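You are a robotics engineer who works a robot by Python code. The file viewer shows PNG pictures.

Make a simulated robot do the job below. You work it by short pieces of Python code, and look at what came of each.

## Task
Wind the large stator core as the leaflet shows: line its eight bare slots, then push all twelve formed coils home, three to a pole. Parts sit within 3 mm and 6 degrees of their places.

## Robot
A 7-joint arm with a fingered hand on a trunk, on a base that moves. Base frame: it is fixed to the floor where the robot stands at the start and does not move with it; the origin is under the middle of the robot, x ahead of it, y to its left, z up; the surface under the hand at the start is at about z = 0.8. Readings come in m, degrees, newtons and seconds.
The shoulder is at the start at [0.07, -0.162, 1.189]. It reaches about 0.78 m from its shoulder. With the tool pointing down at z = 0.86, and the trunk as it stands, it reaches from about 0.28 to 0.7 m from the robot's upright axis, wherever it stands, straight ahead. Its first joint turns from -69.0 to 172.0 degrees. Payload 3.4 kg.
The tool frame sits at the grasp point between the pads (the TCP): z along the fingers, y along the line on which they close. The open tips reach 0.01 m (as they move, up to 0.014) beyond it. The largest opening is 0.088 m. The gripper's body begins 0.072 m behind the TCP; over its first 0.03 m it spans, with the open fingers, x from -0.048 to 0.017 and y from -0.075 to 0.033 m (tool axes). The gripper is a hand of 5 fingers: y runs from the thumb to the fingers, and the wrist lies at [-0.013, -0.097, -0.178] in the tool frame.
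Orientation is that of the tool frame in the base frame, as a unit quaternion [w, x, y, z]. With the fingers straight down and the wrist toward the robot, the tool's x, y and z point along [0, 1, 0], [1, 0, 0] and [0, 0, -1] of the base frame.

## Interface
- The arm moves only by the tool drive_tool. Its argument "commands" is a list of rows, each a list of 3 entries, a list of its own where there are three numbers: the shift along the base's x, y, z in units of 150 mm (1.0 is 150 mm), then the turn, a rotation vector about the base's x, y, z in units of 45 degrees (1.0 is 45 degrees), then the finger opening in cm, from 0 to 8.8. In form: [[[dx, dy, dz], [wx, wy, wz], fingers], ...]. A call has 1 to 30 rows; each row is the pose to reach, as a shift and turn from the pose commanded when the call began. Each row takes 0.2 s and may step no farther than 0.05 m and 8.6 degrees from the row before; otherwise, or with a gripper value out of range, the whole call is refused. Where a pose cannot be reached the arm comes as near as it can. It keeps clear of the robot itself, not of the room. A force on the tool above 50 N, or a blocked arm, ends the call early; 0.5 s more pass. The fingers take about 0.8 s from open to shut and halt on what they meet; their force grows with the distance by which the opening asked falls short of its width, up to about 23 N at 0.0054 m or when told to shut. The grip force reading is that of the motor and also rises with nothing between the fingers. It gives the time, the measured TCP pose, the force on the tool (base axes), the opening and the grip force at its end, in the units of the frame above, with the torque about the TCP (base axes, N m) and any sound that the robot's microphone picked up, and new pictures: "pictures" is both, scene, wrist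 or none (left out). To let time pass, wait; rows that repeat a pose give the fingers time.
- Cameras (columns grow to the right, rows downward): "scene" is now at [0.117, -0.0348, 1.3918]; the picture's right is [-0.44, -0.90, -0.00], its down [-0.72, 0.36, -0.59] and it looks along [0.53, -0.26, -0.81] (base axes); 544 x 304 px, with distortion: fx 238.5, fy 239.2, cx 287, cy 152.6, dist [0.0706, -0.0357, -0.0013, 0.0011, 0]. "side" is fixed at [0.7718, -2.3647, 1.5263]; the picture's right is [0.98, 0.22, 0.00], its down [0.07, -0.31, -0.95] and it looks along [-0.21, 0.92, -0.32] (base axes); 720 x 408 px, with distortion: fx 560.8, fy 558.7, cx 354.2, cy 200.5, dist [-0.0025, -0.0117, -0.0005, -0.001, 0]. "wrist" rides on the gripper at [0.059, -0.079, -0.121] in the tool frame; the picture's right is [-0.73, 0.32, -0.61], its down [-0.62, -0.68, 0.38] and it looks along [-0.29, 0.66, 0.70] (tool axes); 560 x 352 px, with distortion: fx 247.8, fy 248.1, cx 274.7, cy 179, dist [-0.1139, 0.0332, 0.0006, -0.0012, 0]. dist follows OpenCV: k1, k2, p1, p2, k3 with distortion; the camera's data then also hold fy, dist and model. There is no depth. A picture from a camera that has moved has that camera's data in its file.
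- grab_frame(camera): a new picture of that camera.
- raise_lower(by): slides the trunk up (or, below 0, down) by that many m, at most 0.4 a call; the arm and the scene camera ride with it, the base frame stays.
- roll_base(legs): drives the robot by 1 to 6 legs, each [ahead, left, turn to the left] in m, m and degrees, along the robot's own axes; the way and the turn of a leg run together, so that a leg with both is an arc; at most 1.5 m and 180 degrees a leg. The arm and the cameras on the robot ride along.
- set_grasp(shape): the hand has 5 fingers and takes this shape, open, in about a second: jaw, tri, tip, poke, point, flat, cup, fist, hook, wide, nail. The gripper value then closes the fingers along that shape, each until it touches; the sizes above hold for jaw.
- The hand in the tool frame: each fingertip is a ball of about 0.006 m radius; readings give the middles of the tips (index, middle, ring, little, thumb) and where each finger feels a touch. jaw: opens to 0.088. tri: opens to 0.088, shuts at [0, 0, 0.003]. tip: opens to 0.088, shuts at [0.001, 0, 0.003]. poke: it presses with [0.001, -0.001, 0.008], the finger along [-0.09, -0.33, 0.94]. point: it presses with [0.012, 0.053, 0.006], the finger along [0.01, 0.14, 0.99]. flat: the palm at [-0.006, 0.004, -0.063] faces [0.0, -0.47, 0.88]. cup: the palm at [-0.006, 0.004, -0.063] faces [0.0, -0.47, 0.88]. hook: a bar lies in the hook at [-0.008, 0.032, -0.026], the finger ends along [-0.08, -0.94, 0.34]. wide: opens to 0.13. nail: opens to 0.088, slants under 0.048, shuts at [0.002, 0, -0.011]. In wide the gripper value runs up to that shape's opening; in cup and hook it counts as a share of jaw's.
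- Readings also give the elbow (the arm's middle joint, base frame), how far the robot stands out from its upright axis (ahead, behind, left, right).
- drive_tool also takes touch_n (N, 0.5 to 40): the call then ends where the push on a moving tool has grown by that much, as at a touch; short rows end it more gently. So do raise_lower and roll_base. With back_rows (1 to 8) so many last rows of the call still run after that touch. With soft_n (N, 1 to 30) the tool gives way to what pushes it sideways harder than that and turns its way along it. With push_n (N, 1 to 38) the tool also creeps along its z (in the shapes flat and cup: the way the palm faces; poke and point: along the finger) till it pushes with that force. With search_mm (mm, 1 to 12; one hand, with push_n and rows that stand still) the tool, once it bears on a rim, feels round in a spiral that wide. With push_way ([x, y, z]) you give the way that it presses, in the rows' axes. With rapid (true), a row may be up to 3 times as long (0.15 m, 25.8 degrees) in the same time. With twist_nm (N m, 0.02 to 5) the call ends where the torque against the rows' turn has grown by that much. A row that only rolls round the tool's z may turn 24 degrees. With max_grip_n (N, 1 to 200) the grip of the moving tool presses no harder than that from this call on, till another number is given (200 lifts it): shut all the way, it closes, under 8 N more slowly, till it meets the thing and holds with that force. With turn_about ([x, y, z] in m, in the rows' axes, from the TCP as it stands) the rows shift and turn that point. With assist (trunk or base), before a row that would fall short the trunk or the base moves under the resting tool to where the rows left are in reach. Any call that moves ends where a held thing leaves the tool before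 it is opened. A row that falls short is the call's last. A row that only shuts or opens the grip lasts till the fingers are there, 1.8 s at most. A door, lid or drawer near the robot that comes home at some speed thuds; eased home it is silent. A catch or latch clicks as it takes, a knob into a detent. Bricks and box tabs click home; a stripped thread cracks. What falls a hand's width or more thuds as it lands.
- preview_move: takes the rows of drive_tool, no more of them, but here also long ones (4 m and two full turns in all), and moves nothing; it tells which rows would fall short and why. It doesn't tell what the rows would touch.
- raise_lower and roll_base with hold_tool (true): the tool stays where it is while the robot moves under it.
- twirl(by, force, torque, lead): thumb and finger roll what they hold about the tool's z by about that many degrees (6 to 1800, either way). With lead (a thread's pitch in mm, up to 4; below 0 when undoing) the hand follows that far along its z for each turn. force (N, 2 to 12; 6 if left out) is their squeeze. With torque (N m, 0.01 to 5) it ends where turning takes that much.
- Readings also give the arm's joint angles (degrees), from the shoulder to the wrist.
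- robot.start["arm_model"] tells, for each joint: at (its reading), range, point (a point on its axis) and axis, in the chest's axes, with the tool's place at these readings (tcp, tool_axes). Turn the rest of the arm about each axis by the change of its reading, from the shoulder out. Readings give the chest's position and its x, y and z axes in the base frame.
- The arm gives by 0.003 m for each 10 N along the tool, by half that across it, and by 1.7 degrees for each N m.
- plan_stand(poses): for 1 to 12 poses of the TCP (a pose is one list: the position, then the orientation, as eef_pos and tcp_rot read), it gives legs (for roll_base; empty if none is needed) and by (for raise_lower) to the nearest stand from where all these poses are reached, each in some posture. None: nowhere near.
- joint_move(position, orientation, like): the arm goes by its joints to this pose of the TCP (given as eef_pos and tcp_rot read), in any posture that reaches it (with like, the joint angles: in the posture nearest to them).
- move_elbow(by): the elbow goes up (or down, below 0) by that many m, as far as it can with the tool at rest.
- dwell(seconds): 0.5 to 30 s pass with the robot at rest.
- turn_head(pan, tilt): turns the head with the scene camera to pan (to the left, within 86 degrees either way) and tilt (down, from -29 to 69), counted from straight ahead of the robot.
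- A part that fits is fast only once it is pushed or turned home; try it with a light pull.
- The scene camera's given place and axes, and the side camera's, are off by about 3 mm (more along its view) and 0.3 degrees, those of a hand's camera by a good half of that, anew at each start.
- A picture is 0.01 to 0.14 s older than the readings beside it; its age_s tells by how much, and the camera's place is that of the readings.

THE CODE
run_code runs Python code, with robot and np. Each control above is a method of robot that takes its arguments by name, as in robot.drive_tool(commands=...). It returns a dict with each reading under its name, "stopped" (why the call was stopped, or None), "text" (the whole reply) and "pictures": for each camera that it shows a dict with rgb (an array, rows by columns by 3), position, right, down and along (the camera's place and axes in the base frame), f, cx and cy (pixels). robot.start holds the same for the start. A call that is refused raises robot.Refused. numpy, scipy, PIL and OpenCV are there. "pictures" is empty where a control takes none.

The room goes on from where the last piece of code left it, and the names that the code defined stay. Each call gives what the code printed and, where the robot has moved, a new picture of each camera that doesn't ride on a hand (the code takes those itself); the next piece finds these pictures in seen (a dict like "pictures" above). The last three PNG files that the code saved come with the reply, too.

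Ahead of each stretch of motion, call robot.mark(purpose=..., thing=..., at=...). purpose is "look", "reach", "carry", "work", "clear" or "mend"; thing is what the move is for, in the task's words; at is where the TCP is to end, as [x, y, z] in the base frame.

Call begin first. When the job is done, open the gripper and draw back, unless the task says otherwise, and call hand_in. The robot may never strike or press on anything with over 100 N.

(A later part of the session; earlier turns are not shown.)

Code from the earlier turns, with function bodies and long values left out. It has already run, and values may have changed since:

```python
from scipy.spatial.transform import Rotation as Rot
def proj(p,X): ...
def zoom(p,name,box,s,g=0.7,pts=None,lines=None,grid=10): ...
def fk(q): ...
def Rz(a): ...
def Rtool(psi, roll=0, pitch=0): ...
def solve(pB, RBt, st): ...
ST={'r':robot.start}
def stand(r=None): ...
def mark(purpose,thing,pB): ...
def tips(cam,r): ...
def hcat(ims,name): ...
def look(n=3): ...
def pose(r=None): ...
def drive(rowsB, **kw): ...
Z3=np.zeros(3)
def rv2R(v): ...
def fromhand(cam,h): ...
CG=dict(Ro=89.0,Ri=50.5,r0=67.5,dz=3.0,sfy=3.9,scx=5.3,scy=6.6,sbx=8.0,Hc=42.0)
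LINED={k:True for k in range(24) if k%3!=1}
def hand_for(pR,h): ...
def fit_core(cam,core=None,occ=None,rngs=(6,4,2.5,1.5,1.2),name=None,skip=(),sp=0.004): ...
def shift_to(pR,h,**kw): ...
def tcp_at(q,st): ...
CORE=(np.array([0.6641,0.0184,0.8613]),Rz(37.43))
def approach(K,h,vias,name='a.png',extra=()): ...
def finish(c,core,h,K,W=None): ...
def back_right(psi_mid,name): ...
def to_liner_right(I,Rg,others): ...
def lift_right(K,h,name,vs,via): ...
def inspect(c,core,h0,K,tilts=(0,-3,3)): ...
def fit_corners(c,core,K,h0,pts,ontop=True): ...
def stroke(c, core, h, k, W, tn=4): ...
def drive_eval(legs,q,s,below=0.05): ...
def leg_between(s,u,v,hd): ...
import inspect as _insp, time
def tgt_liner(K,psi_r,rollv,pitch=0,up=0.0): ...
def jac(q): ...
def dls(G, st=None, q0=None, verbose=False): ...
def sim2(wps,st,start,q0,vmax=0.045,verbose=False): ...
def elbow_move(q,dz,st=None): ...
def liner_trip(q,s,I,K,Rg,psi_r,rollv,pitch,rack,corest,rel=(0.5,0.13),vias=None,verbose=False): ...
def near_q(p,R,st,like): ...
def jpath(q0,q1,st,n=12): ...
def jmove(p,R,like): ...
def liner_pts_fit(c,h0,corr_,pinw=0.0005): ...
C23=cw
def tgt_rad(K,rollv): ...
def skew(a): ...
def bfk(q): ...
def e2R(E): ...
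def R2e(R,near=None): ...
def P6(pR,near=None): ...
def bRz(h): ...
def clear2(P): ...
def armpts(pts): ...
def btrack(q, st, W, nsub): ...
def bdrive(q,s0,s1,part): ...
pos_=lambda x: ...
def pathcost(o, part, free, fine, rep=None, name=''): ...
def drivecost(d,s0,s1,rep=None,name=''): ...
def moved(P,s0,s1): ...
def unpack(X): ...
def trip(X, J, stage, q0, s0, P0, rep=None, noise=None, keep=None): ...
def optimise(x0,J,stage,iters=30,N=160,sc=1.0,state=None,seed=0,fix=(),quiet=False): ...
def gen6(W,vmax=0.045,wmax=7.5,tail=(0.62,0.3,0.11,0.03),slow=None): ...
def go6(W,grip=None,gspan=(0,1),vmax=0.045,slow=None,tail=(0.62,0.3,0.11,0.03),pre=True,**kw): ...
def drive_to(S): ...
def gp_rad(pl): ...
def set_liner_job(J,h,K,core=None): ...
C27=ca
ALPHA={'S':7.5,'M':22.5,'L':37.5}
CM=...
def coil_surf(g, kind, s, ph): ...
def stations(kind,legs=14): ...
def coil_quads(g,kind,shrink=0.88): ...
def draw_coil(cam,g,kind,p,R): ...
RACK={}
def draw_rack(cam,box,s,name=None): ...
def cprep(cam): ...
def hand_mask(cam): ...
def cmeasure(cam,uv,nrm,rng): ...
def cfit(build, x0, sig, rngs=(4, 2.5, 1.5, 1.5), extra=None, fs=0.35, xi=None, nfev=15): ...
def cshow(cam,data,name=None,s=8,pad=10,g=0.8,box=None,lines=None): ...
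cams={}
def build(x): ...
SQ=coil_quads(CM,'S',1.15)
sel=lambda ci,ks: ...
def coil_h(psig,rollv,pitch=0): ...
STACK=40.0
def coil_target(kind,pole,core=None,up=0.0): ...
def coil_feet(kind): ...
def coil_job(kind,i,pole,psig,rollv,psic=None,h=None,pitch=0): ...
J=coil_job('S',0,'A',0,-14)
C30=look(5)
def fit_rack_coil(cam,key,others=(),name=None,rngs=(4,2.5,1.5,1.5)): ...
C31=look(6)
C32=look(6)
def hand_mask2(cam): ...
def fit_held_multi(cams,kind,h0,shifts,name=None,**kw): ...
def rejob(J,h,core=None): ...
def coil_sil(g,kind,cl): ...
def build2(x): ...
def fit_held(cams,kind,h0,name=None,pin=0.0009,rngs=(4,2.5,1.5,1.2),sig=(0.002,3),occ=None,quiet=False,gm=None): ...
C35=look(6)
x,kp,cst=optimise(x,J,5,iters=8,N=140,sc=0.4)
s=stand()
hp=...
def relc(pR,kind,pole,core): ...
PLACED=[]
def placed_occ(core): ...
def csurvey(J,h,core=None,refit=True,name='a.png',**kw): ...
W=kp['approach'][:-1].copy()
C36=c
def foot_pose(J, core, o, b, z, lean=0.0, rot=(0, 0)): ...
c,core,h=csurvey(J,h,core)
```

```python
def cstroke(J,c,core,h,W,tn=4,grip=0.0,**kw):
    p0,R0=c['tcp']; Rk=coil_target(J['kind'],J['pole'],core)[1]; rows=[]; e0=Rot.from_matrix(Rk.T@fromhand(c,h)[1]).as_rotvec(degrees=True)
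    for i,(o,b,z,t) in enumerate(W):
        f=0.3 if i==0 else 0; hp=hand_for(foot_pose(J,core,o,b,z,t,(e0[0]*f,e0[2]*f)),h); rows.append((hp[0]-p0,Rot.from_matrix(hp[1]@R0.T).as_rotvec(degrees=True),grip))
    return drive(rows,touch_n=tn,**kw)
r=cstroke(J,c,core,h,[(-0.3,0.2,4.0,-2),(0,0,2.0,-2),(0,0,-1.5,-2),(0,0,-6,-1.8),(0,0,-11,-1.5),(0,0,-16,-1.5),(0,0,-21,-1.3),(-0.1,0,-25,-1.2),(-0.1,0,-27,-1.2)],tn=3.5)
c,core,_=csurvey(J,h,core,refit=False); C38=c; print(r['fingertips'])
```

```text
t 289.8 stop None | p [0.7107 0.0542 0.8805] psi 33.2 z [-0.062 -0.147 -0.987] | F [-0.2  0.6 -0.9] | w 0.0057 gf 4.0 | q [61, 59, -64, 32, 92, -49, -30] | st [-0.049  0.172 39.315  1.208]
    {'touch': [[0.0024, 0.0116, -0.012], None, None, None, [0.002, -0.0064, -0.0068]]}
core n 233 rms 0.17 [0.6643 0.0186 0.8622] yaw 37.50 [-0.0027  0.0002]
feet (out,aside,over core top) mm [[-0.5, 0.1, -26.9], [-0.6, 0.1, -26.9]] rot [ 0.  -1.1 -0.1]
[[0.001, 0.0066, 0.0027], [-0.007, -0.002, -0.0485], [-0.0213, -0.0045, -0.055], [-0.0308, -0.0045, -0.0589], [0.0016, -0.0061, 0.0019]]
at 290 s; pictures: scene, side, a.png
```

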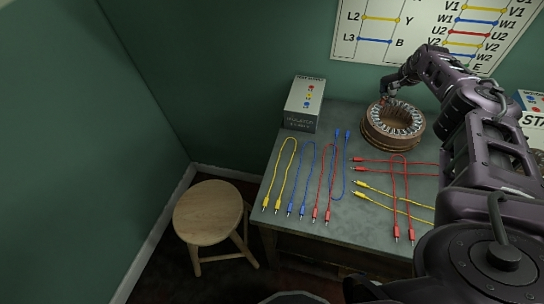

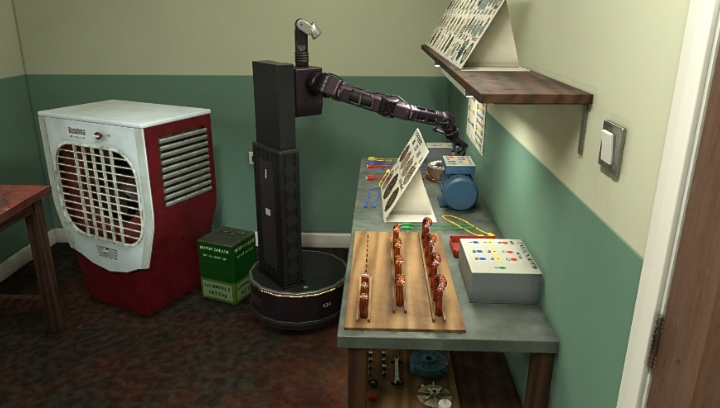

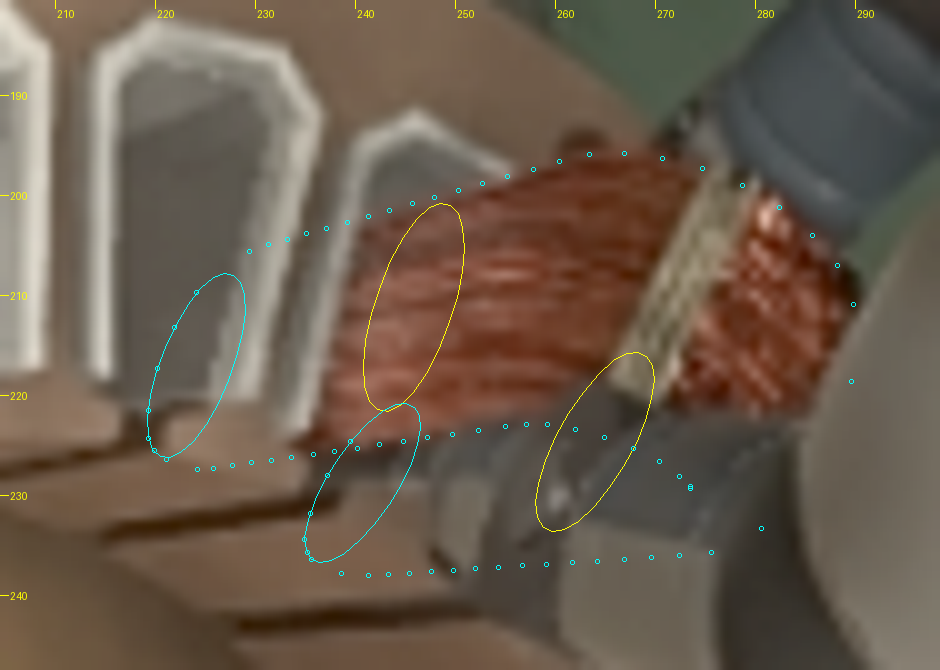

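```python
def coil_seat(c,core,kind,pole,z0=0.0,name='a.png',starts=(0,)):
    c['mask']=hand_mask(c); p,R=coil_target(kind,pole,core); top=np.array([[[0.2,0.2,0],[0.2,-0.2,0],[-0.2,-0.2,0],[-0.2,0.2,0]]])+core[0]+[0,0,0.0036]; best=None
    occ=np.concatenate([top]+[q for q,(k,p_) in zip(placed_occ(core),PLACED) if (k,p_)!=(kind,pole)])
    def build(x): return [(c,CM,kind,p+R@x[:3],R@rv2R(x[3:]),occ)]
    for z in starts:
        x,info=cfit(build,[0,0,z0+z,0,0,0],[0.0004,0.0003,0.003,0.5,0.8,0.5],(3,2,1.5,1.2)); sc=info['w']*(1-1.5*info['rms'])
        if best is None or sc>best[0]: best=(sc,x,info)
    sc,x,info=best; print('coil',kind,pole,'off home mm',(x[:3]*1000).round(2),'rot',x[3:].round(1),'n',info['n'],'rms %.2f'%info['rms'],'sd z %.2f'%(info['sd'][2]*1000))
    if name: cshow(c,info['data'],name,s=10,pad=22)
    return x
def core_now(core,extra=()):
    c=look(5); c['mask']=hand_mask(c); o=placed_occ(core)+list(extra)
    return c,fit_core(c,core,np.concatenate(o) if o else None)
r=drive([(Z3,Z3,2.8)])
PLACED.append(('S','A'))
c,core=core_now(core); C39=c; xs=coil_seat(c,core,'S','A',starts=(0,0.004,0.008,0.012))
```

```text
t 291.4 stop None | p [0.7111 0.0527 0.8793] psi 33.2 z [-0.061 -0.148 -0.987] | F [-0.4 -0.9  0.9] | w 0.029 gf 0.0 | q [61, 58, -64, 31, 92, -49, -31] | st [-0.049  0.172 39.323  1.208]
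    {'mean force': [0.04, 0.18, -0.2]}
core n 218 rms 0.16 [0.664  0.0169 0.8611] yaw 37.56 [-0.0019  0.0005]
coil S A off home mm [-0.4  -0.15 -1.22] rot [-0.1  0.1  0. ] n 12 rms 0.27 sd z 1.02
at 291 s; pictures: scene, side, a.png
```

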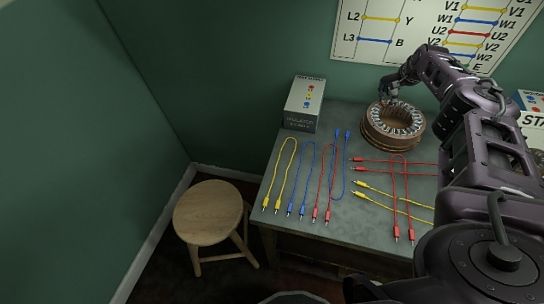

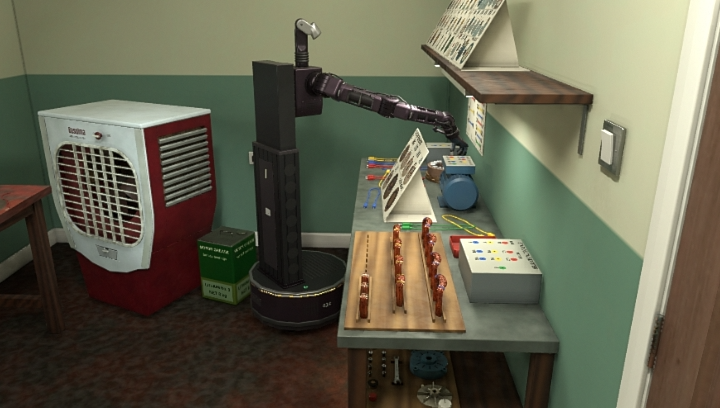

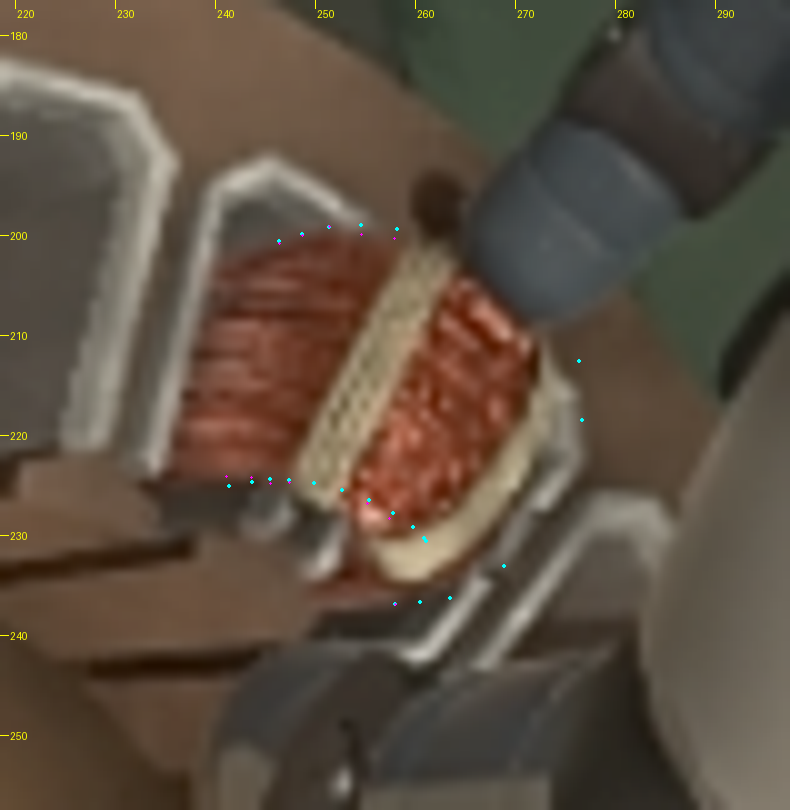

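```python
src=_insp.getsource(coil_sil)
def coil_surf(g,kind,s,ph):
    r0=g['r0']; Wd=r0*np.radians(ALPHA[kind]); L=g['L'+kind]; rw=min(g['rw'+kind],Wd-0.02); rz=g['rz'+kind]; sg=np.where(s<0,-1.,1.); u=np.abs(s)
    tie=u>9; tt=np.where(tie,g['tt'],0.0); u=np.where(tie,np.where(u<15,u-10+g['t0'+kind],u-20+g['t1'+kind]),u)
    b=np.clip(u-1,0,1)*np.pi/2; w=np.clip(u,0,1)*(Wd-rw)+rw*np.sin(b); z=-rz*(1-np.cos(b))-np.clip(u-2,0,1)*(L-rz-g['tl'])-np.clip(u-3,0,1)*g['tl']
    nw=rz*np.sin(b); nz=rw*np.cos(b); nn=np.hypot(nw,nz); nw=nw/nn; nz=nz/nn; tp=np.clip(u-3,0,1)**g['pw']; f=np.cos(b)**2
    c,sn=np.cos(ph),np.sin(ph); rr=(np.abs(c)**g['ne']+np.abs(sn)**g['ne'])**(-1/g['ne']); cx,cy=rr*c,rr*sn
    A=(g['a']*(1-f)+g['at']*f+tt)*(1-tp*(1-g['ta']))*cx; Bq=(g['b']*(1-f)+g['bt']*f+tt)*(1-tp*(1-g['tb']))*cy
    th=w/r0; r=r0+A
    return np.stack([r*np.cos(th)-Bq*nw*np.sin(th)-r0,sg*(r*np.sin(th)+Bq*nw*np.cos(th)),z+Bq*nz],-1)
src=src.replace("    return [np.concatenate","""    for s0,dr in ((10,1),(20,-1),(-10,-1),(-20,1)):
        pe=np.radians([5,25,45,62,78,90,102,118,135,155,175]); se=np.full(len(pe),float(s0)); X,N,dp=nrm(se,pe); v=cl-X; v/=np.linalg.norm(v,axis=1,keepdims=True); k=np.sum(N*v,1)>0.4
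        ds=(coil_surf(g,kind,se+1e-3,pe)-X)*dr; out.append((se[k],pe[k],(dp/np.linalg.norm(dp,axis=1,keepdims=True))[k],(ds/np.linalg.norm(ds,axis=1,keepdims=True))[k]))
    return [np.concatenate""")
exec(src)
CM.update(tt=0.5,t0S=1.3,t1S=1.52,t0M=1.15,t1M=1.36,t0L=1.3,t1L=1.48)
def dbg(cam,kind,p,R,s=10):
    uv=draw_coil(cam,CM,kind,p,R); lo=np.maximum(uv.min(0)-6,0).astype(int); hi=(uv.max(0)+6).astype(int); return zoom(cam,None,(*lo,*hi),s,g=0.8,pts=uv)
hcat([dbg(C32,'S',RACK['S',0]+[0.0004,-0.0005,0],np.eye(3),7),dbg(C32,'M',RACK['M',2]+[0.0004,-0.0003,0],np.eye(3),6)],'a.png')
hcat([dbg(C30,'L',RACK['L',1],np.eye(3),7),dbg(C30,'M',RACK['M',0],np.eye(3),7)],'b.png')
```

```text
at 291 s; pictures: a.png, b.png
```

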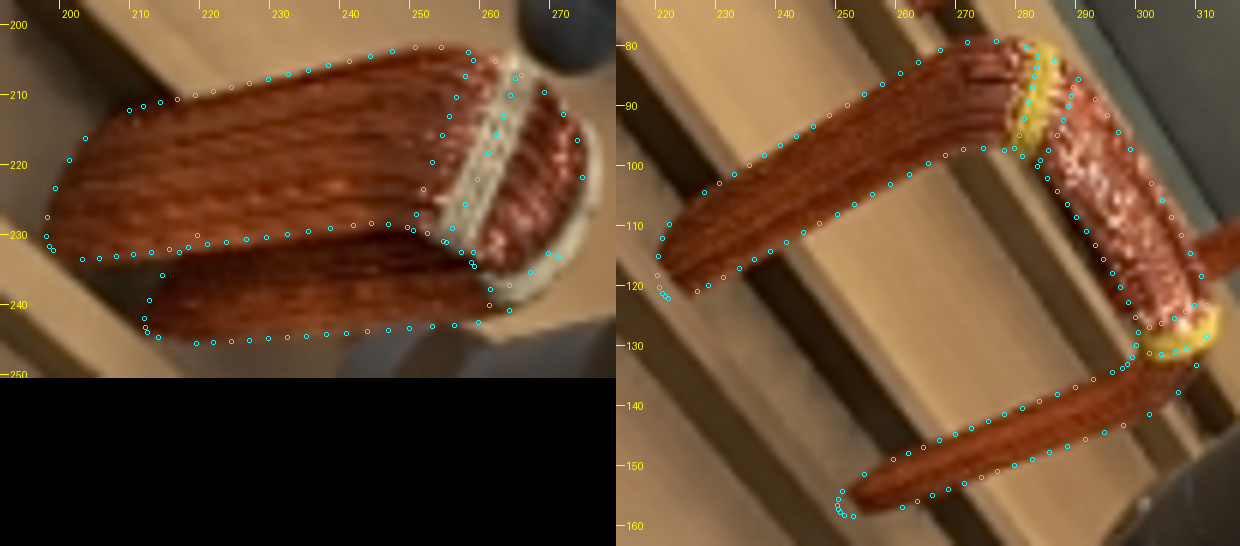

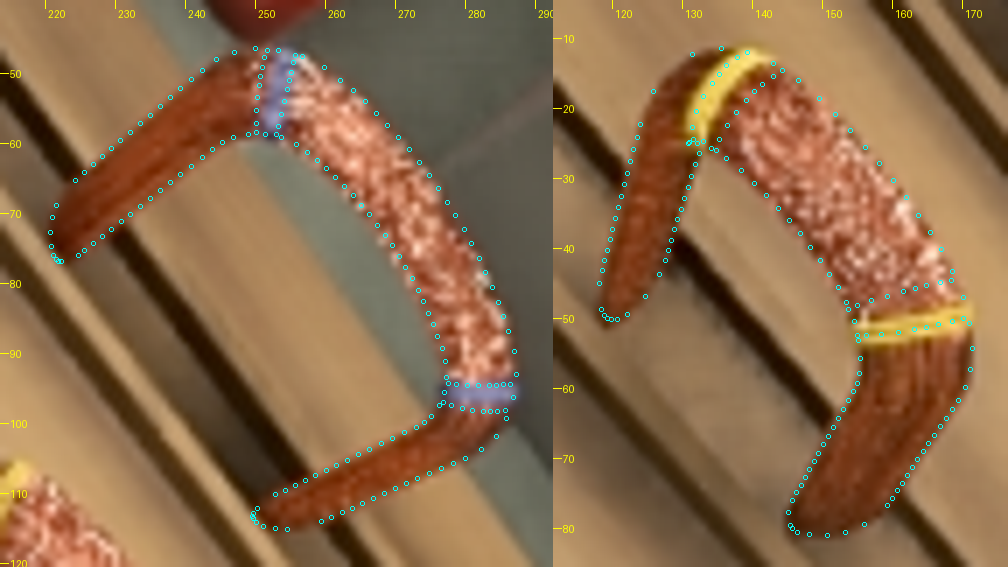

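```python
CM.update(t0S=1.22,t1S=1.42,t0M=1.27,t1M=1.46,t0L=1.3,t1L=1.46)
GK2=['a','b','ne','tl','ta','tb','at','bt','LS','rzS','LM','rwM','rzM','LL','rwL','rzL','bias','tt','t0S','t1S','t0M','t1M','t0L','t1L']; GS2=[0.15,0.15,0.15,1.5,0.1,0.15,0.2,0.2,0.7,1,0.5,1.5,1.5,0.5,1.5,1.5,0.05,0.4]+[0.06]*6; g1=dict(CM); n2=len(GK2)
cl2=[C31,C32,cams['C26'],cams['C25'],cams['C20'],cams['C22'],C30,C27]
vw2=[(0,('S',0)),(0,('S',2)),(0,('M',1)),(0,('M',2)),(0,('L',2)),(1,('S',0)),(1,('S',2)),(1,('M',2)),(2,('S',0)),(2,('S',1)),(2,('M',1)),(3,('S',1)),(3,('M',1)),(4,('S',0)),(4,('M',1)),(4,('M',2)),(4,('L',2)),(5,('S',0)),(5,('M',2)),(5,('L',2)),(6,('M',0)),(6,('M',1)),(6,('L',1)),(7,('L',0)),(7,('L',1)),(7,('M',0))]
k2=[('S',0),('S',1),('S',2),('M',0),('M',1),('M',2),('L',0),('L',1),('L',2)]
HV=[(C35,fit_held([C35],'S',h,quiet=True)),(C36,fit_held([C36],'S',h,quiet=True))]
def build2(x):
    gm=dict(g1); gm.update({k:g1[k]+x[i] for i,k in enumerate(GK2)}); out=[]; o=n2+3*len(k2)
    for ci,key in vw2:
        j=n2+3*k2.index(key); p=np.array([RACK[key][0]+x[j],RACK[key][1]+x[j+1],0.81+gm['L'+key[0]]/1000]); cam=cl2[ci]; Rc=rv2R(x[o+6*ci+3:o+6*ci+6])
        p=cam['position']+Rc@(p-cam['position'])+x[o+6*ci:o+6*ci+3]
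        out.append((cam,gm,key[0],p,Rc@Rz(x[j+2]),SQ+RACK['S',key[1]-1] if key[0]=='S' and key[1]>0 else None))
    o+=6*len(cl2)
    for i,(c_,h_) in enumerate(HV): out.append((c_,gm,'S',*fromhand(c_,(h_[0]+x[o+6*i:o+6*i+3],rv2R(x[o+6*i+3:o+6*i+6])@h_[1])),None))
    return out
sig2=GS2+[0.0003,0.0003,0.5]*len(k2)+([0.0009]*3+[0.15]*3)*len(cl2)+([0.0015]*3+[3]*3)*2
t0=time.time(); x2,info2=cfit(build2,np.zeros(len(sig2)),sig2,(2,1.5,1.2),nfev=5); print(time.time()-t0,info2['n'],info2['rms'])
print({k:(float(round(g1[k]+x2[i],2)),float(round(info2['sd'][i],2))) for i,k in enumerate(GK2)}); print(x2[n2:n2+27].reshape(-1,3)*[1000,1000,1]); print(x2[n2+27:].reshape(-1,6)*[1000,1000,1000,1,1,1])
hcat([cshow(C32,info2['data'][5:6],None,s=8),cshow(C36,info2['data'][-1:],None,s=8)],'a.png')
```

```text
17.77658700942993 2601 0.21123129116431744
{'a': (8.73, 0.06), 'b': (3.78, 0.05), 'ne': (2.11, 0.05), 'tl': (6.73, 0.79), 'ta': (0.86, 0.02), 'tb': (0.76, 0.03), 'at': (9.11, 0.08), 'bt': (3.48, 0.1), 'LS': (55.66, 0.24), 'rzS': (8.16, 0.58), 'LM': (65.36, 0.2), 'rwM': (12.99, 0.57), 'rzM': (12.36, 0.41), 'LL': (74.96, 0.22), 'rwL': (15.77, 0.87), 'rzL': (14.19, 0.63), 'bias': (0.04, 0.03), 'tt': (1.07, 0.13), 't0S': (1.22, 0.01), 't1S': (1.41, 0.01), 't0M': (1.27, 0.02), 't1M': (1.42, 0.01), 't0L': (1.29, 0.02), 't1L': (1.44, 0.02)}
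[[-0.1288  0.1076  0.5001]
 [-0.2428 -0.1892  0.5949]
 [ 0.0688  0.0125  0.426 ]
 [ 0.0596  0.0849 -0.1508]
 [ 0.1491  0.167  -0.0475]
 [ 0.2243  0.0539  0.3386]
 [ 0.0429 -0.0285 -0.0441]
 [ 0.0927 -0.003  -0.0414]
 [ 0.132  -0.1515  0.2076]]
[[-0.0227  0.4274 -0.2103 -0.0314 -0.066  -0.0025]
 [ 0.1563 -0.4288 -0.0989 -0.0956 -0.0232  0.0862]
 [ 0.9337 -0.1132  0.1089  0.0345 -0.0061 -0.082 ]
 [ 1.3291  0.7308 -1.2126 -0.0612  0.0683 -0.0191]
 [ 0.2977 -0.7071  0.1135 -0.0821 -0.1346  0.072 ]
 [-0.1525  0.659  -1.1177 -0.0283 -0.1035  0.0826]
 [-0.0358 -0.3176 -0.8378 -0.0095 -0.0029  0.0179]
 [ 1.0776  0.2289 -0.721  -0.0485 -0.1062 -0.023 ]
 [-0.1291  0.2627  0.5062 -0.4214 -0.3048 -0.3565]
 [ 0.0428 -0.0226  0.2586 -0.5841 -0.429  -0.1207]]
at 291 s; pictures: a.png
```

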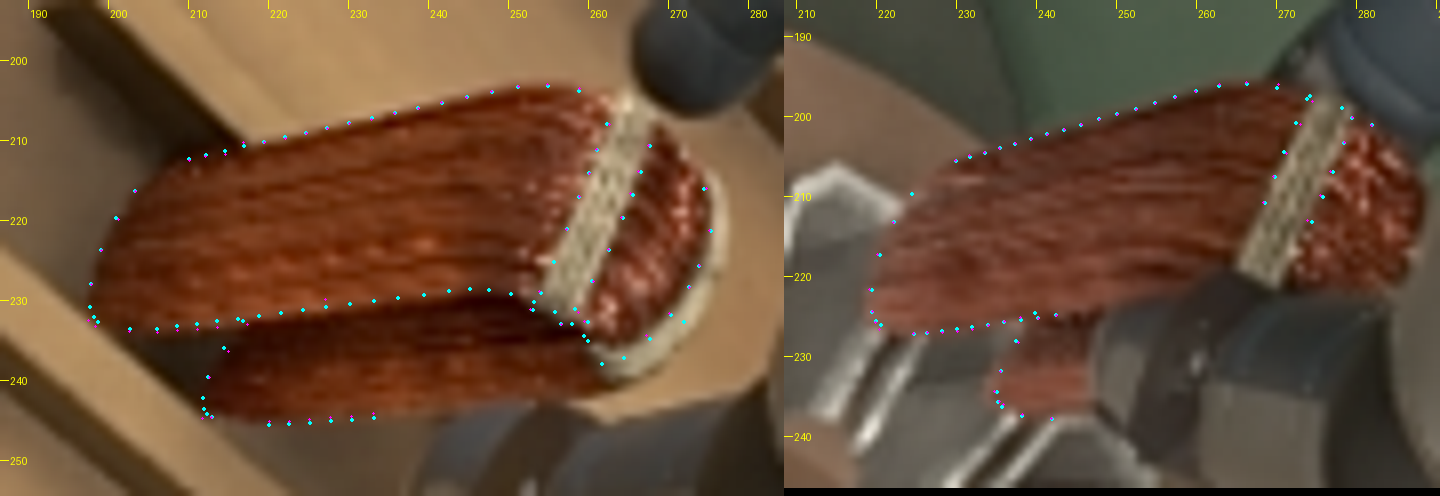

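```python
CM.update({k:float(g1[k]+x2[i]) for i,k in enumerate(GK2)})
for k_ in RACK: RACK[k_][2]=0.81+CM['L'+k_[0]]/1000
xs=coil_seat(C39,core,'S','A',starts=(0,-0.002,-0.004,-0.006))
p_,R_=coil_target('S','A',core); print('arch over core top mm',CM['LS']-STACK+xs[2]*1000,'feet',-STACK+xs[2]*1000)
print('tcp over arch',(pose()[0]-p_-R_@xs[:3])@R_*1000, ST['r']['text'][:1500])
```

```text
coil S A off home mm [-0.08 -0.08 -5.08] rot [-0.  -0.1 -0.2] n 31 rms 0.29 sd z 0.50
arch over core top mm 10.576387617253754 feet -45.08107546800952
tcp over arch [-4.5794 -0.2576  7.5327] time_s: 291.4
eef_pos: [0.691, 0.1756, 0.8795]
tcp_rot: [0.014, 0.393, 0.916, -0.079]
wrist_force: [-0.2, -0.9, 0.9]
mean force: [0.04, 0.18, -0.2]
wrist_torque: [0.02, 0.01, -0.01]
gripper_width: 0.029
finger_force: 0.0
shape: tip
fingertips: [[-0.0005, 0.0202, 0.0029], [-0.0071, -0.0033, -0.0406], [-0.0211, -0.0059, -0.0471], [-0.0294, -0.0072, -0.0524], [-0.0007, -0.0211, 0.0027]]
joint angles: [61.0, 58.4, -64.2, 30.8, 92.0, -49.2, -30.6]
elbow: [0.3826, 0.0712, 1.133]
joints allow a turn about the tool's z of: [0.0, 0.0]
trunk travel left (down, up): [-0.696, 0.244]
robot x, y, heading: [-0.0845, 0.1655, 49.3]
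stands out: [0.56, 0.261, 0.261, 0.626]
chest position: [-0.0783, 0.1609, 1.2081]
chest axes: [[0.6518, 0.7584, -0.0007], [-0.7584, 0.6518, 0.0026], [0.0024, -0.0012, 1.0]]
head pan, tilt: [-26.1, 53.7]
at 291 s; pictures: a.png
```

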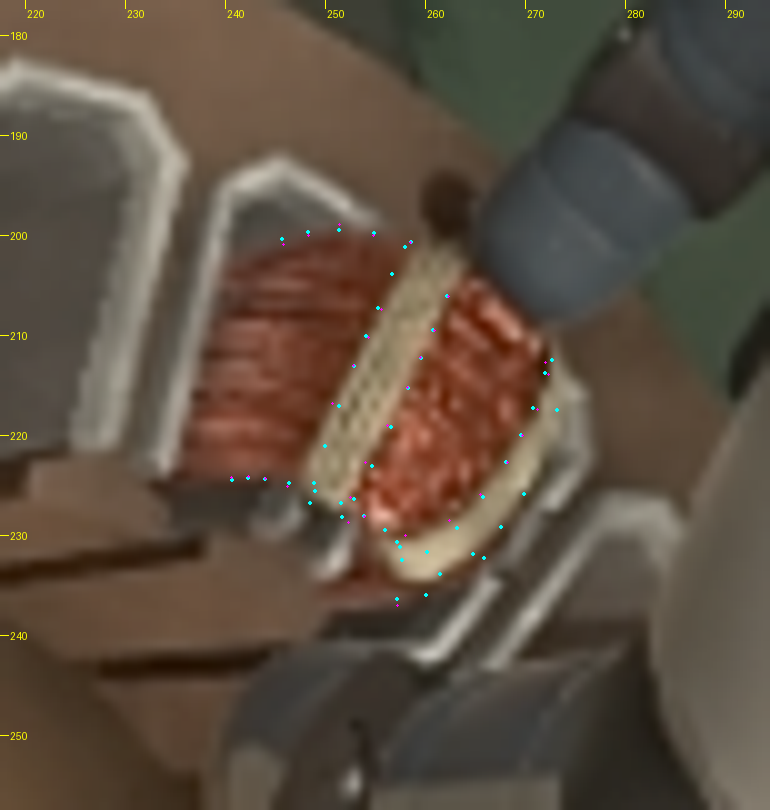

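```python
c_=C23; c_['mask']=hand_mask(c_); LN=dict(LINED); LINED.pop(22); co=fit_core(c_,CORE); LINED.update(LN)
a=np.radians(np.arange(-100,60,2)); L=[]
for z,col in ((-0.040,(255,255,0)),(-0.045,(0,255,255)),(-0.050,(255,0,255))):
    L.append((proj(c_,(np.c_[np.cos(a),np.sin(a),0*a]*CG['Ri']/1000+[0,0,z])@co[1].T+co[0]),col))
zoom(c_,'a.png',(130,70,250,250),6,g=0.5,lines=L)
c_=C39; L=[]
for z,col in ((-0.040,(255,255,0)),(-0.045,(0,255,255)),(-0.050,(255,0,255))):
    L.append((proj(c_,(np.c_[np.cos(a),np.sin(a),0*a]*CG['Ri']/1000+[0,0,z])@core[1].T+core[0]),col))
zoom(c_,'b.png',(150,200,300,330),7,g=0.5,lines=L)
```

```text
core n 391 rms 0.19 [0.6647 0.0175 0.8624] yaw 37.41 [0.0006 0.0007]
at 291 s; pictures: a.png, b.png
```

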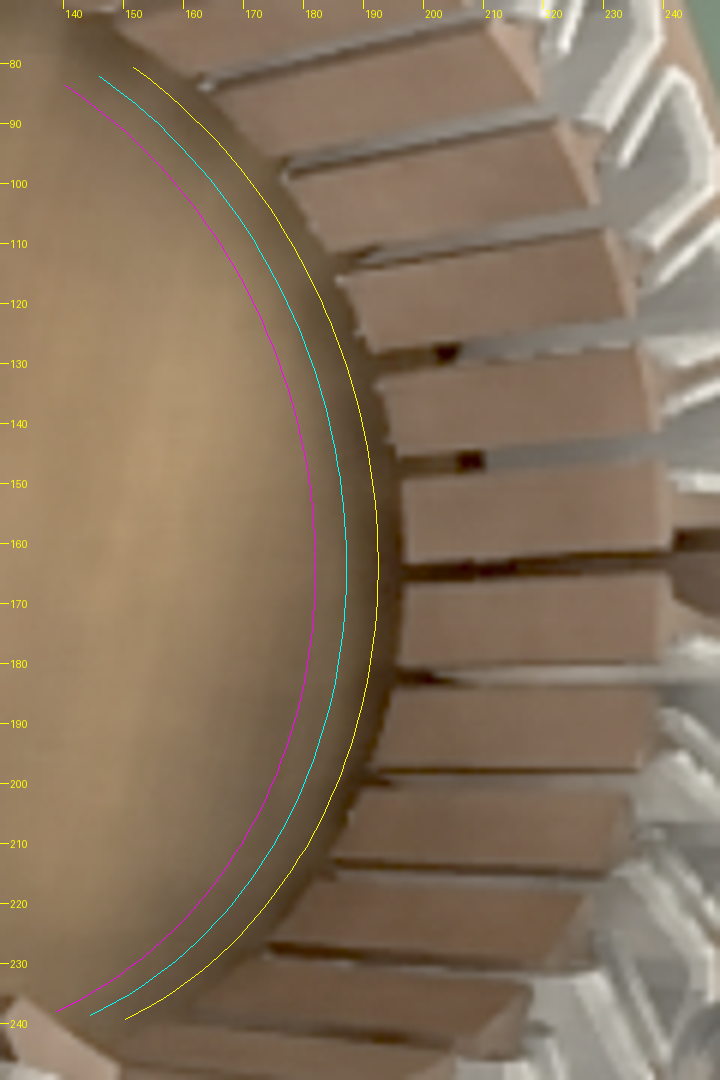

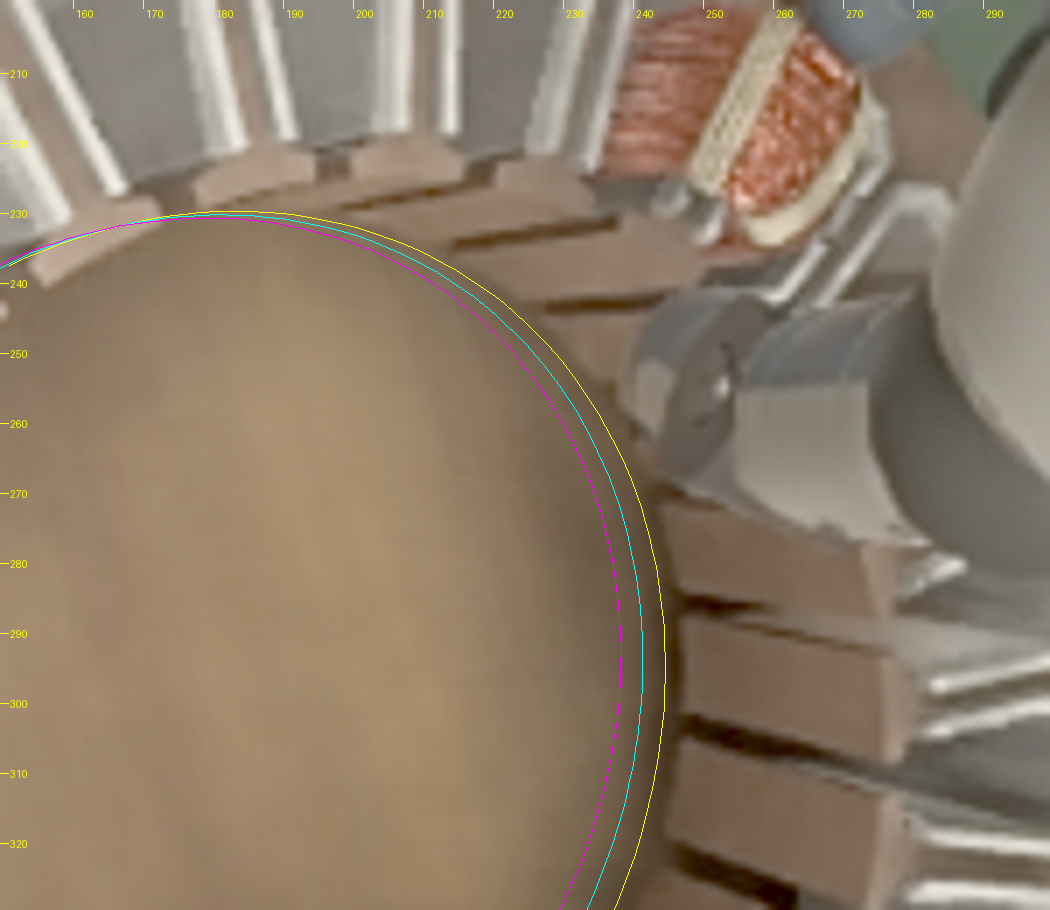

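```python
def press_pose(kind,pole,core,xs,Rh,gap):
    # shut tips over the arch's top; gap = mm between their undersides and the copper
    p,R=coil_target(kind,pole,core); top=p+R@xs[:3]+R[:,2]*(0.0089+gap/1000)
    return top-Rh@np.array([0.0008,-0.0004,0.0028])
p0,R0=pose(); e=R2e(R0); Rh=Rtool(e[0],e[1],2); rv=Rot.from_matrix(Rh@R0.T).as_rotvec(degrees=True)
a=press_pose('S','A',core,xs,Rh,2.0)-p0; b=press_pose('S','A',core,xs,Rh,0)-p0; print(a*1000)
mark('work','small coil 1, press it home',p0+b)
r=drive([(a*[0.5,0.5,0.7],rv*0.5,2.8),(a,rv,2.2),(a,rv,0.0),(b,rv,0.0),(b-[0,0,0.002],rv,0.0),(b-[0,0,0.004],rv,0.0),(b-[0,0,0.0055],rv,0.0)],touch_n=22,max_grip_n=14)
c,core=core_now(core); C40=c; xs2=coil_seat(c,core,'S','A',z0=xs[2],starts=(0,-0.002)); print((pose()[0]-p0-b)*1000,r['fingertips'])
```

```text
[4.1853 2.8197 6.2171]
t 294.4 stop None | p [0.7154 0.0581 0.8847] psi 33.8 z [ 0.025 -0.083 -0.996] | F [ 1.4  1.3 11.2] | w 0.0 gf 14.0 | q [56, 62, -61, 37, 95, -43, -31] | st [-0.052  0.173 39.331  1.209]
    {'touch': [[0.0016, 0.0023, 0.0072], None, None, None, None]}
core n 222 rms 0.17 [0.664  0.0178 0.8622] yaw 37.48 [-0.0022  0.0005]
coil S A off home mm [-0.29 -0.16 -6.05] rot [-0. -0. -0.] n 16 rms 0.22 sd z 0.55
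[0.0762 2.5611 1.2508] [[0.0022, 0.002, 0.0029], [-0.0084, -0.0021, -0.0463], [-0.0207, -0.0056, -0.0519], [-0.0295, -0.0064, -0.0566], [-0.0021, -0.0055, 0.002]]
at 294 s; pictures: scene, side, a.png
```

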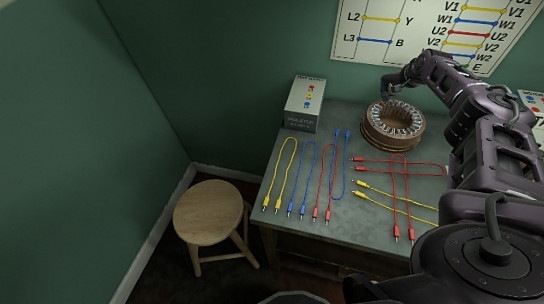

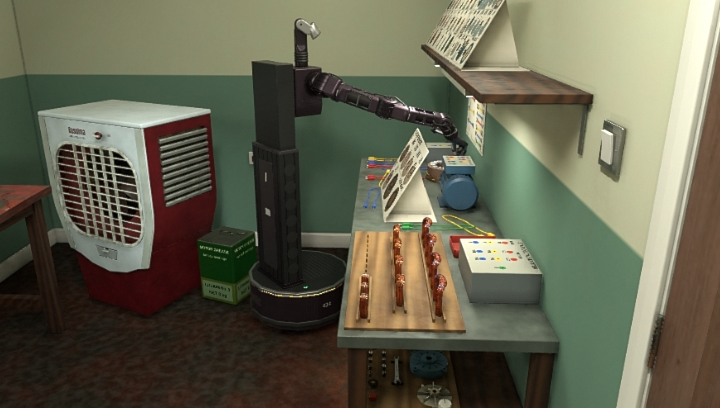

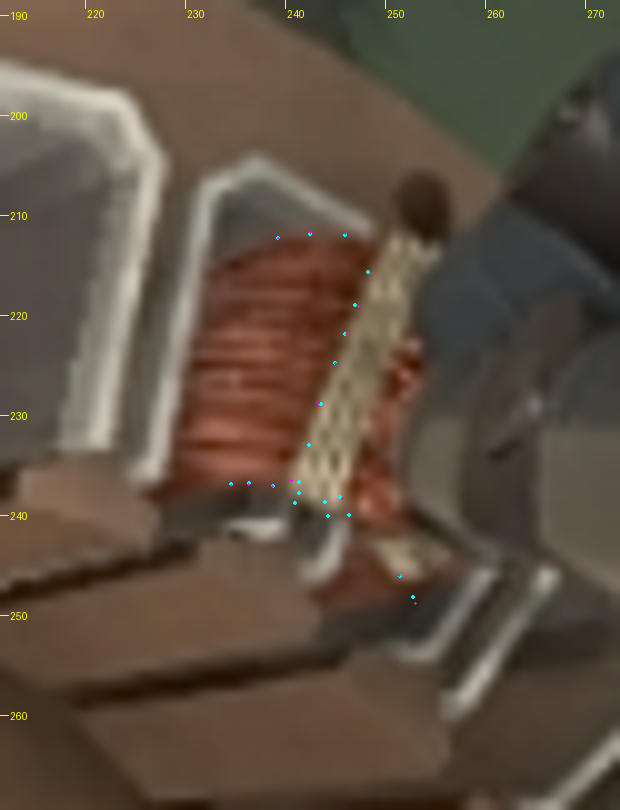

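```python
pa=pose()[0]
r=drive([([0,0,-0.0025],Z3,0.0),([0,0,-0.005],Z3,0.0)],touch_n=22)
c,core=core_now(core); C41=c; xs3=coil_seat(c,core,'S','A',z0=xs[2],starts=(0,-0.002)); print((pose()[0]-pa)*1000,r['fingertips']); print([l for l in r['text'].split('\n') if 'sound' in l or 'heard' in l or 'click' in l])
```

```text
t 295.3 stop None | p [0.7176 0.0581 0.8831] psi 33.6 z [ 0.03  -0.082 -0.996] | F [ 4.5  2.8 18.4] | w 0.0 gf 14.0 | q [56, 61, -61, 36, 95, -43, -31] | st [-0.053  0.173 39.327  1.21 ]
    {'touch': [[0.002, -0.0001, 0.0065], None, None, None, None]}
core n 224 rms 0.17 [0.6651 0.0176 0.8612] yaw 37.46 [-0.003   0.0017]
coil S A off home mm [-0.51 -0.22 -6.51] rot [ 0.  -0.1  0. ] n 15 rms 0.28 sd z 0.55
[ 2.2106  0.0633 -1.6082] [[0.0023, -0.0024, 0.0018], [-0.0068, -0.0025, -0.0454], [-0.021, -0.0054, -0.0509], [-0.0305, -0.0064, -0.0561], [-0.0061, -0.0007, 0.0007]]
[]
at 295 s; pictures: scene, side, a.png
```

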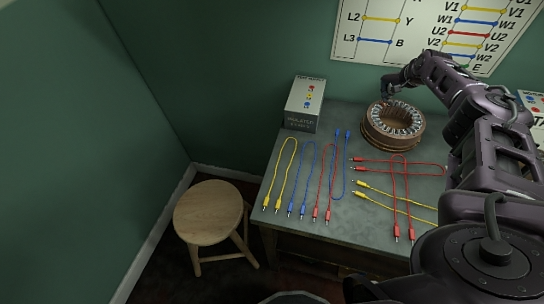

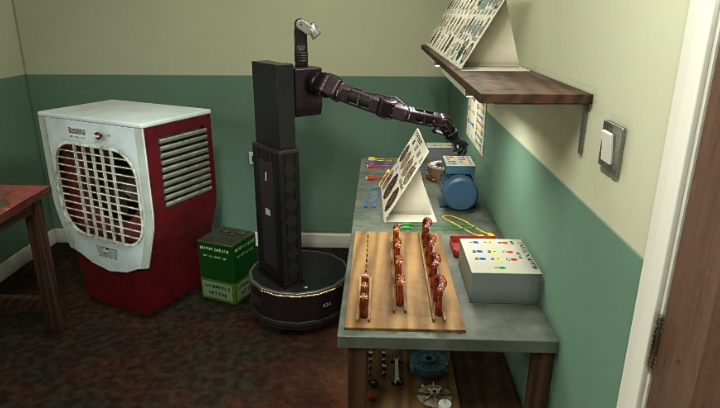

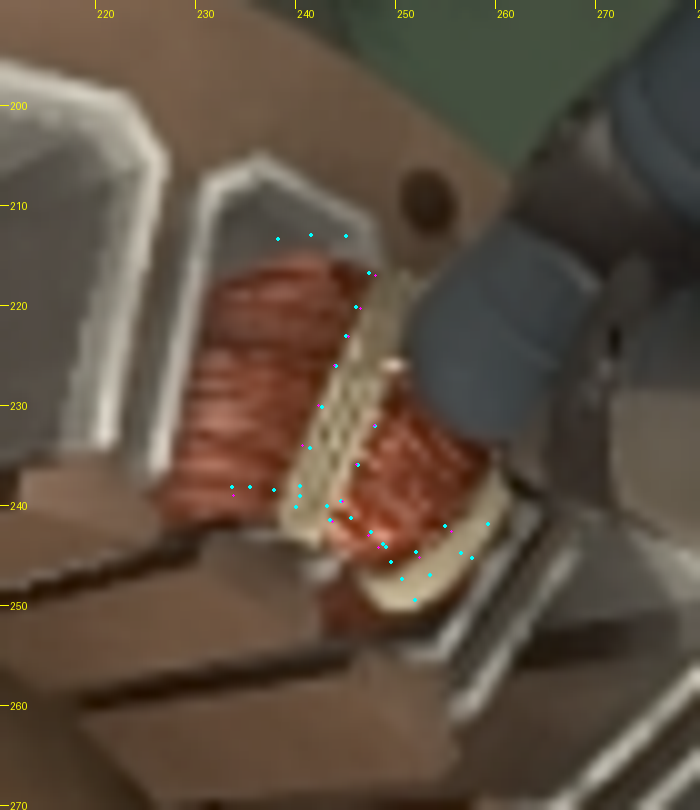

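```python
def coil_seat2(c,core,kind,pole,starts=((0,0,-5),),name='a.png',sg=(0.0015,0.0005,0.001,0.7,2.0,1.0)):
    c['mask']=hand_mask(c); p,R=coil_target(kind,pole,core); top=np.array([[[0.2,0.2,0],[0.2,-0.2,0],[-0.2,-0.2,0],[-0.2,0.2,0]]])+core[0]+[0,0,0.0036]; best=None
    occ=np.concatenate([top]+[q for q,(k,p_) in zip(placed_occ(core),PLACED) if (k,p_)!=(kind,pole)])
    def build(x): return [(c,CM,kind,p+R@x[:3],R@rv2R(x[3:]),occ)]
    for s_ in starts:
        x,info=cfit(build,[0,0,(STACK-45.3)/1000,0,0,0],sg,(3,2,1.5,1.2),xi=np.r_[np.array(s_)/1000,0,0,0]); sc=info['w']*(1-1.5*info['rms'])
        if best is None or sc>best[0]: best=(sc,x,info)
    sc,x,info=best; print('coil',kind,pole,'off mm',(x[:3]*1000).round(2),'rot',x[3:].round(1),'n',info['n'],'rms %.2f'%info['rms'],'sd',(info['sd'][:3]*1000).round(2),info['sd'][3:].round(1))
    if name: cshow(c,info['data'],name,s=10,pad=22)
    return x
coil_seat2(C39,core_:=fit_core(C39,core,np.concatenate(placed_occ(core))),'S','A',name=None)
xs3=coil_seat2(C41,core,'S','A',starts=((-2.5,0,-5.5),(-3.5,0,-6)))
```

```text
core n 216 rms 0.16 [0.664  0.0169 0.8611] yaw 37.56 [-0.0018  0.0008]
coil S A off mm [-0.27 -0.14 -5.16] rot [-0.  -1.  -1.1] n 32 rms 0.27 sd [0.35 0.34 0.64] [0.7 1.5 0.8]
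coil S A off mm [-2.57 -0.05 -6.03] rot [-0.2  0.1 -0.2] n 23 rms 0.29 sd [0.37 0.35 0.65] [0.7 1.6 0.9]
at 295 s; pictures: a.png
```

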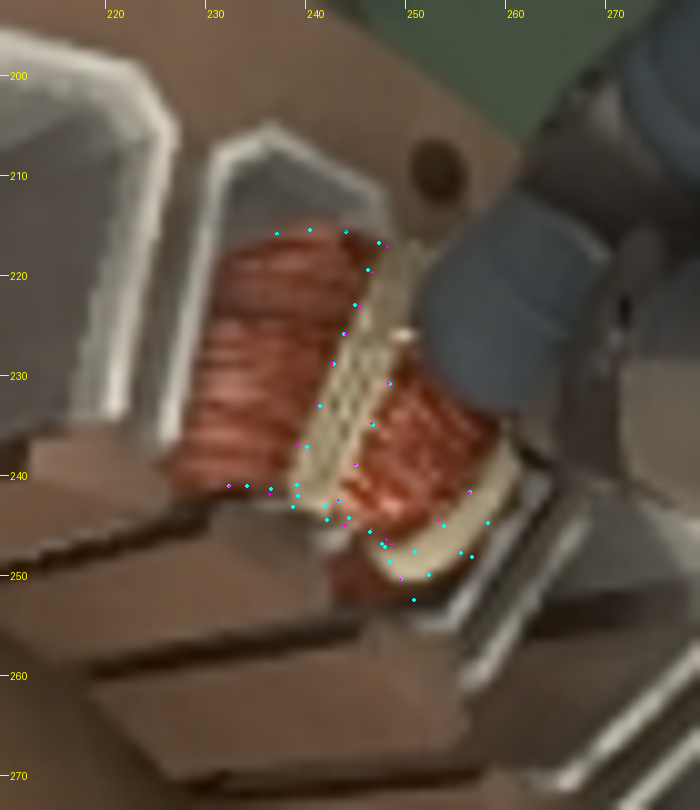

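```python
mark('clear','small coil 1',pose()[0]+[0,0,0.015])
r=drive([([0,0,0.005],Z3,0.0),([0,0,0.011],Z3,0.6),([0,0,0.018],Z3,2.0),([0,0,0.021],Z3,3.0)],max_grip_n=9)
c,core=core_now(core); C42=c; xs3=coil_seat2(c,core,'S','A',starts=((-2.5,0,-5.5),(-0.3,0,-5.3))); print(r['fingertips'])
```

```text
t 296.7 stop None | p [0.716  0.0546 0.894 ] psi 33.7 z [ 0.02  -0.088 -0.996] | F [-0.2  0.  -0.1] | w 0.0257 gf 0.1 | q [57, 64, -61, 40, 93, -44, -28] | st [-0.05   0.171 39.315  1.209]
core n 218 rms 0.16 [0.6648 0.0178 0.8614] yaw 37.42 [-0.0035  0.0007]
coil S A off mm [-2.66  0.04 -5.94] rot [-0.1 -0.7 -0.3] n 32 rms 0.24 sd [0.38 0.33 0.66] [0.6 1.6 0.8]
[[0.0001, 0.021, 0.0023], [-0.0069, -0.0019, -0.0387], [-0.0209, -0.0059, -0.0468], [-0.0306, -0.0072, -0.0517], [0.0002, -0.0212, 0.0024]]
at 297 s; pictures: scene, side, a.png
```

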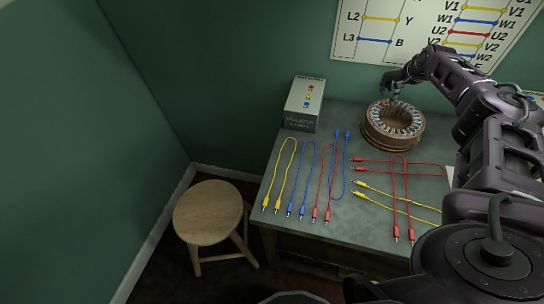

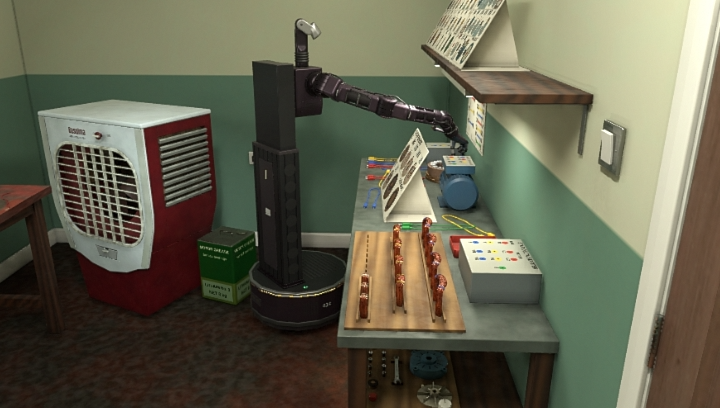

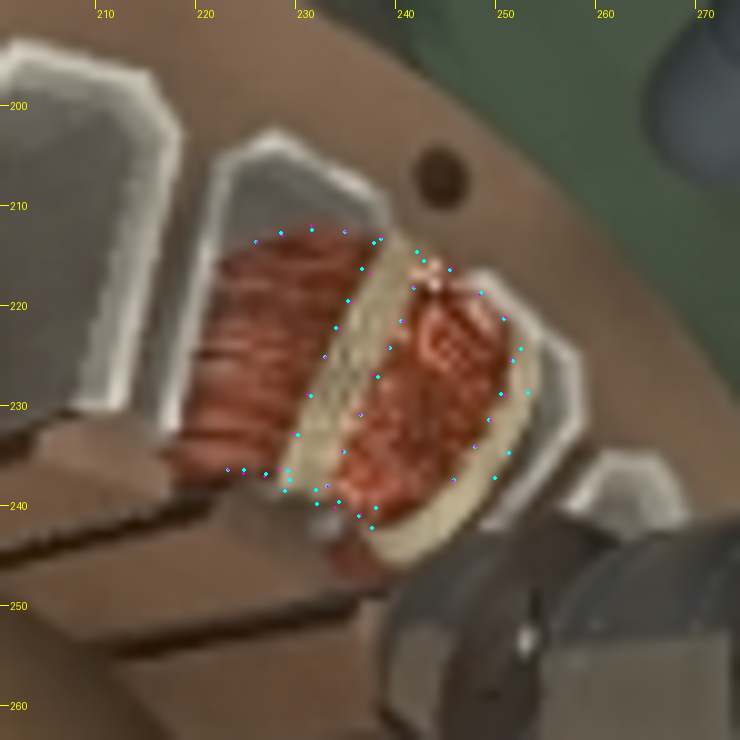

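```python
p_,R_=coil_target('S','A',core); arch=p_+R_@xs3[:3]; p0,R0=pose()
gp=arch+[0,0,0.0009]-R0@np.array([0.0002,0.0,0.0027])+R_[:,0]*0.0008; d=gp-p0; print(d*1000)
mark('mend','small coil 1, set it straight',gp)
r=drive([(d*[0.8,0.8,0.45],Z3,3.0),(d*[1,1,0.85],Z3,3.0),(d,Z3,2.8),(d,Z3,0.0),(d,Z3,0.0)],max_grip_n=5)
c,core=core_now(core); C43=c; xs4=coil_seat2(c,core,'S','A',starts=((-2.5,0,-5.5),(-0.3,0,-5.3),(-1,0,-2)),sg=(0.002,0.0005,0.003,0.7,2,1)); print(r['fingertips'])
p_,R_=coil_target('S','A',core); arch=p_+R_@xs4[:3]; print('tips rel arch',((tips(c,r)[[0,4]]-arch)@R_*1000).round(1).tolist())
print('touch rel arch',[((c['tcp'][0]+c['tcp'][1]@np.array(t)-arch)@R_*1000).round(1).tolist() for t in r.get('touch',[]) if t])
```

```text
[ -1.9972   1.0155 -19.1293]
t 299.0 stop None | p [0.7119 0.0558 0.8745] psi 33.7 z [ 0.019 -0.087 -0.996] | F [ 0.1 -0.2 -0.2] | w 0.0111 gf 5.0 | q [55, 62, -60, 38, 94, -42, -30] | st [-0.05   0.171 39.315  1.209]
    {'mean force': [0.36, 0.02, -0.3], 'touch': [[-0.0002, 0.0097, 0.0036], None, None, None, [0.0003, -0.0091, 0.0023]]}
core n 201 rms 0.18 [0.6632 0.0176 0.8613] yaw 37.36 [-0.004  -0.0013]
coil S A off mm [-2.2  -0.06 -6.68] rot [-0.1 -0.1 -0.2] n 10 rms 0.18 sd [0.66 0.45 0.82] [0.6 1.9 1. ]
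[[0.0001, 0.0132, 0.0042], [-0.0059, -0.0025, -0.0468], [-0.0206, -0.0055, -0.0506], [-0.0308, -0.0061, -0.056], [0.0004, -0.0121, 0.0025]]
tips rel arch [[13.3, -0.1, -0.7], [-11.9, 1.9, 1.9]]
touch rel arch [[9.8, -0.2, 0.1], [-8.9, 1.6, 2.0]]
at 299 s; pictures: scene, side, a.png
```

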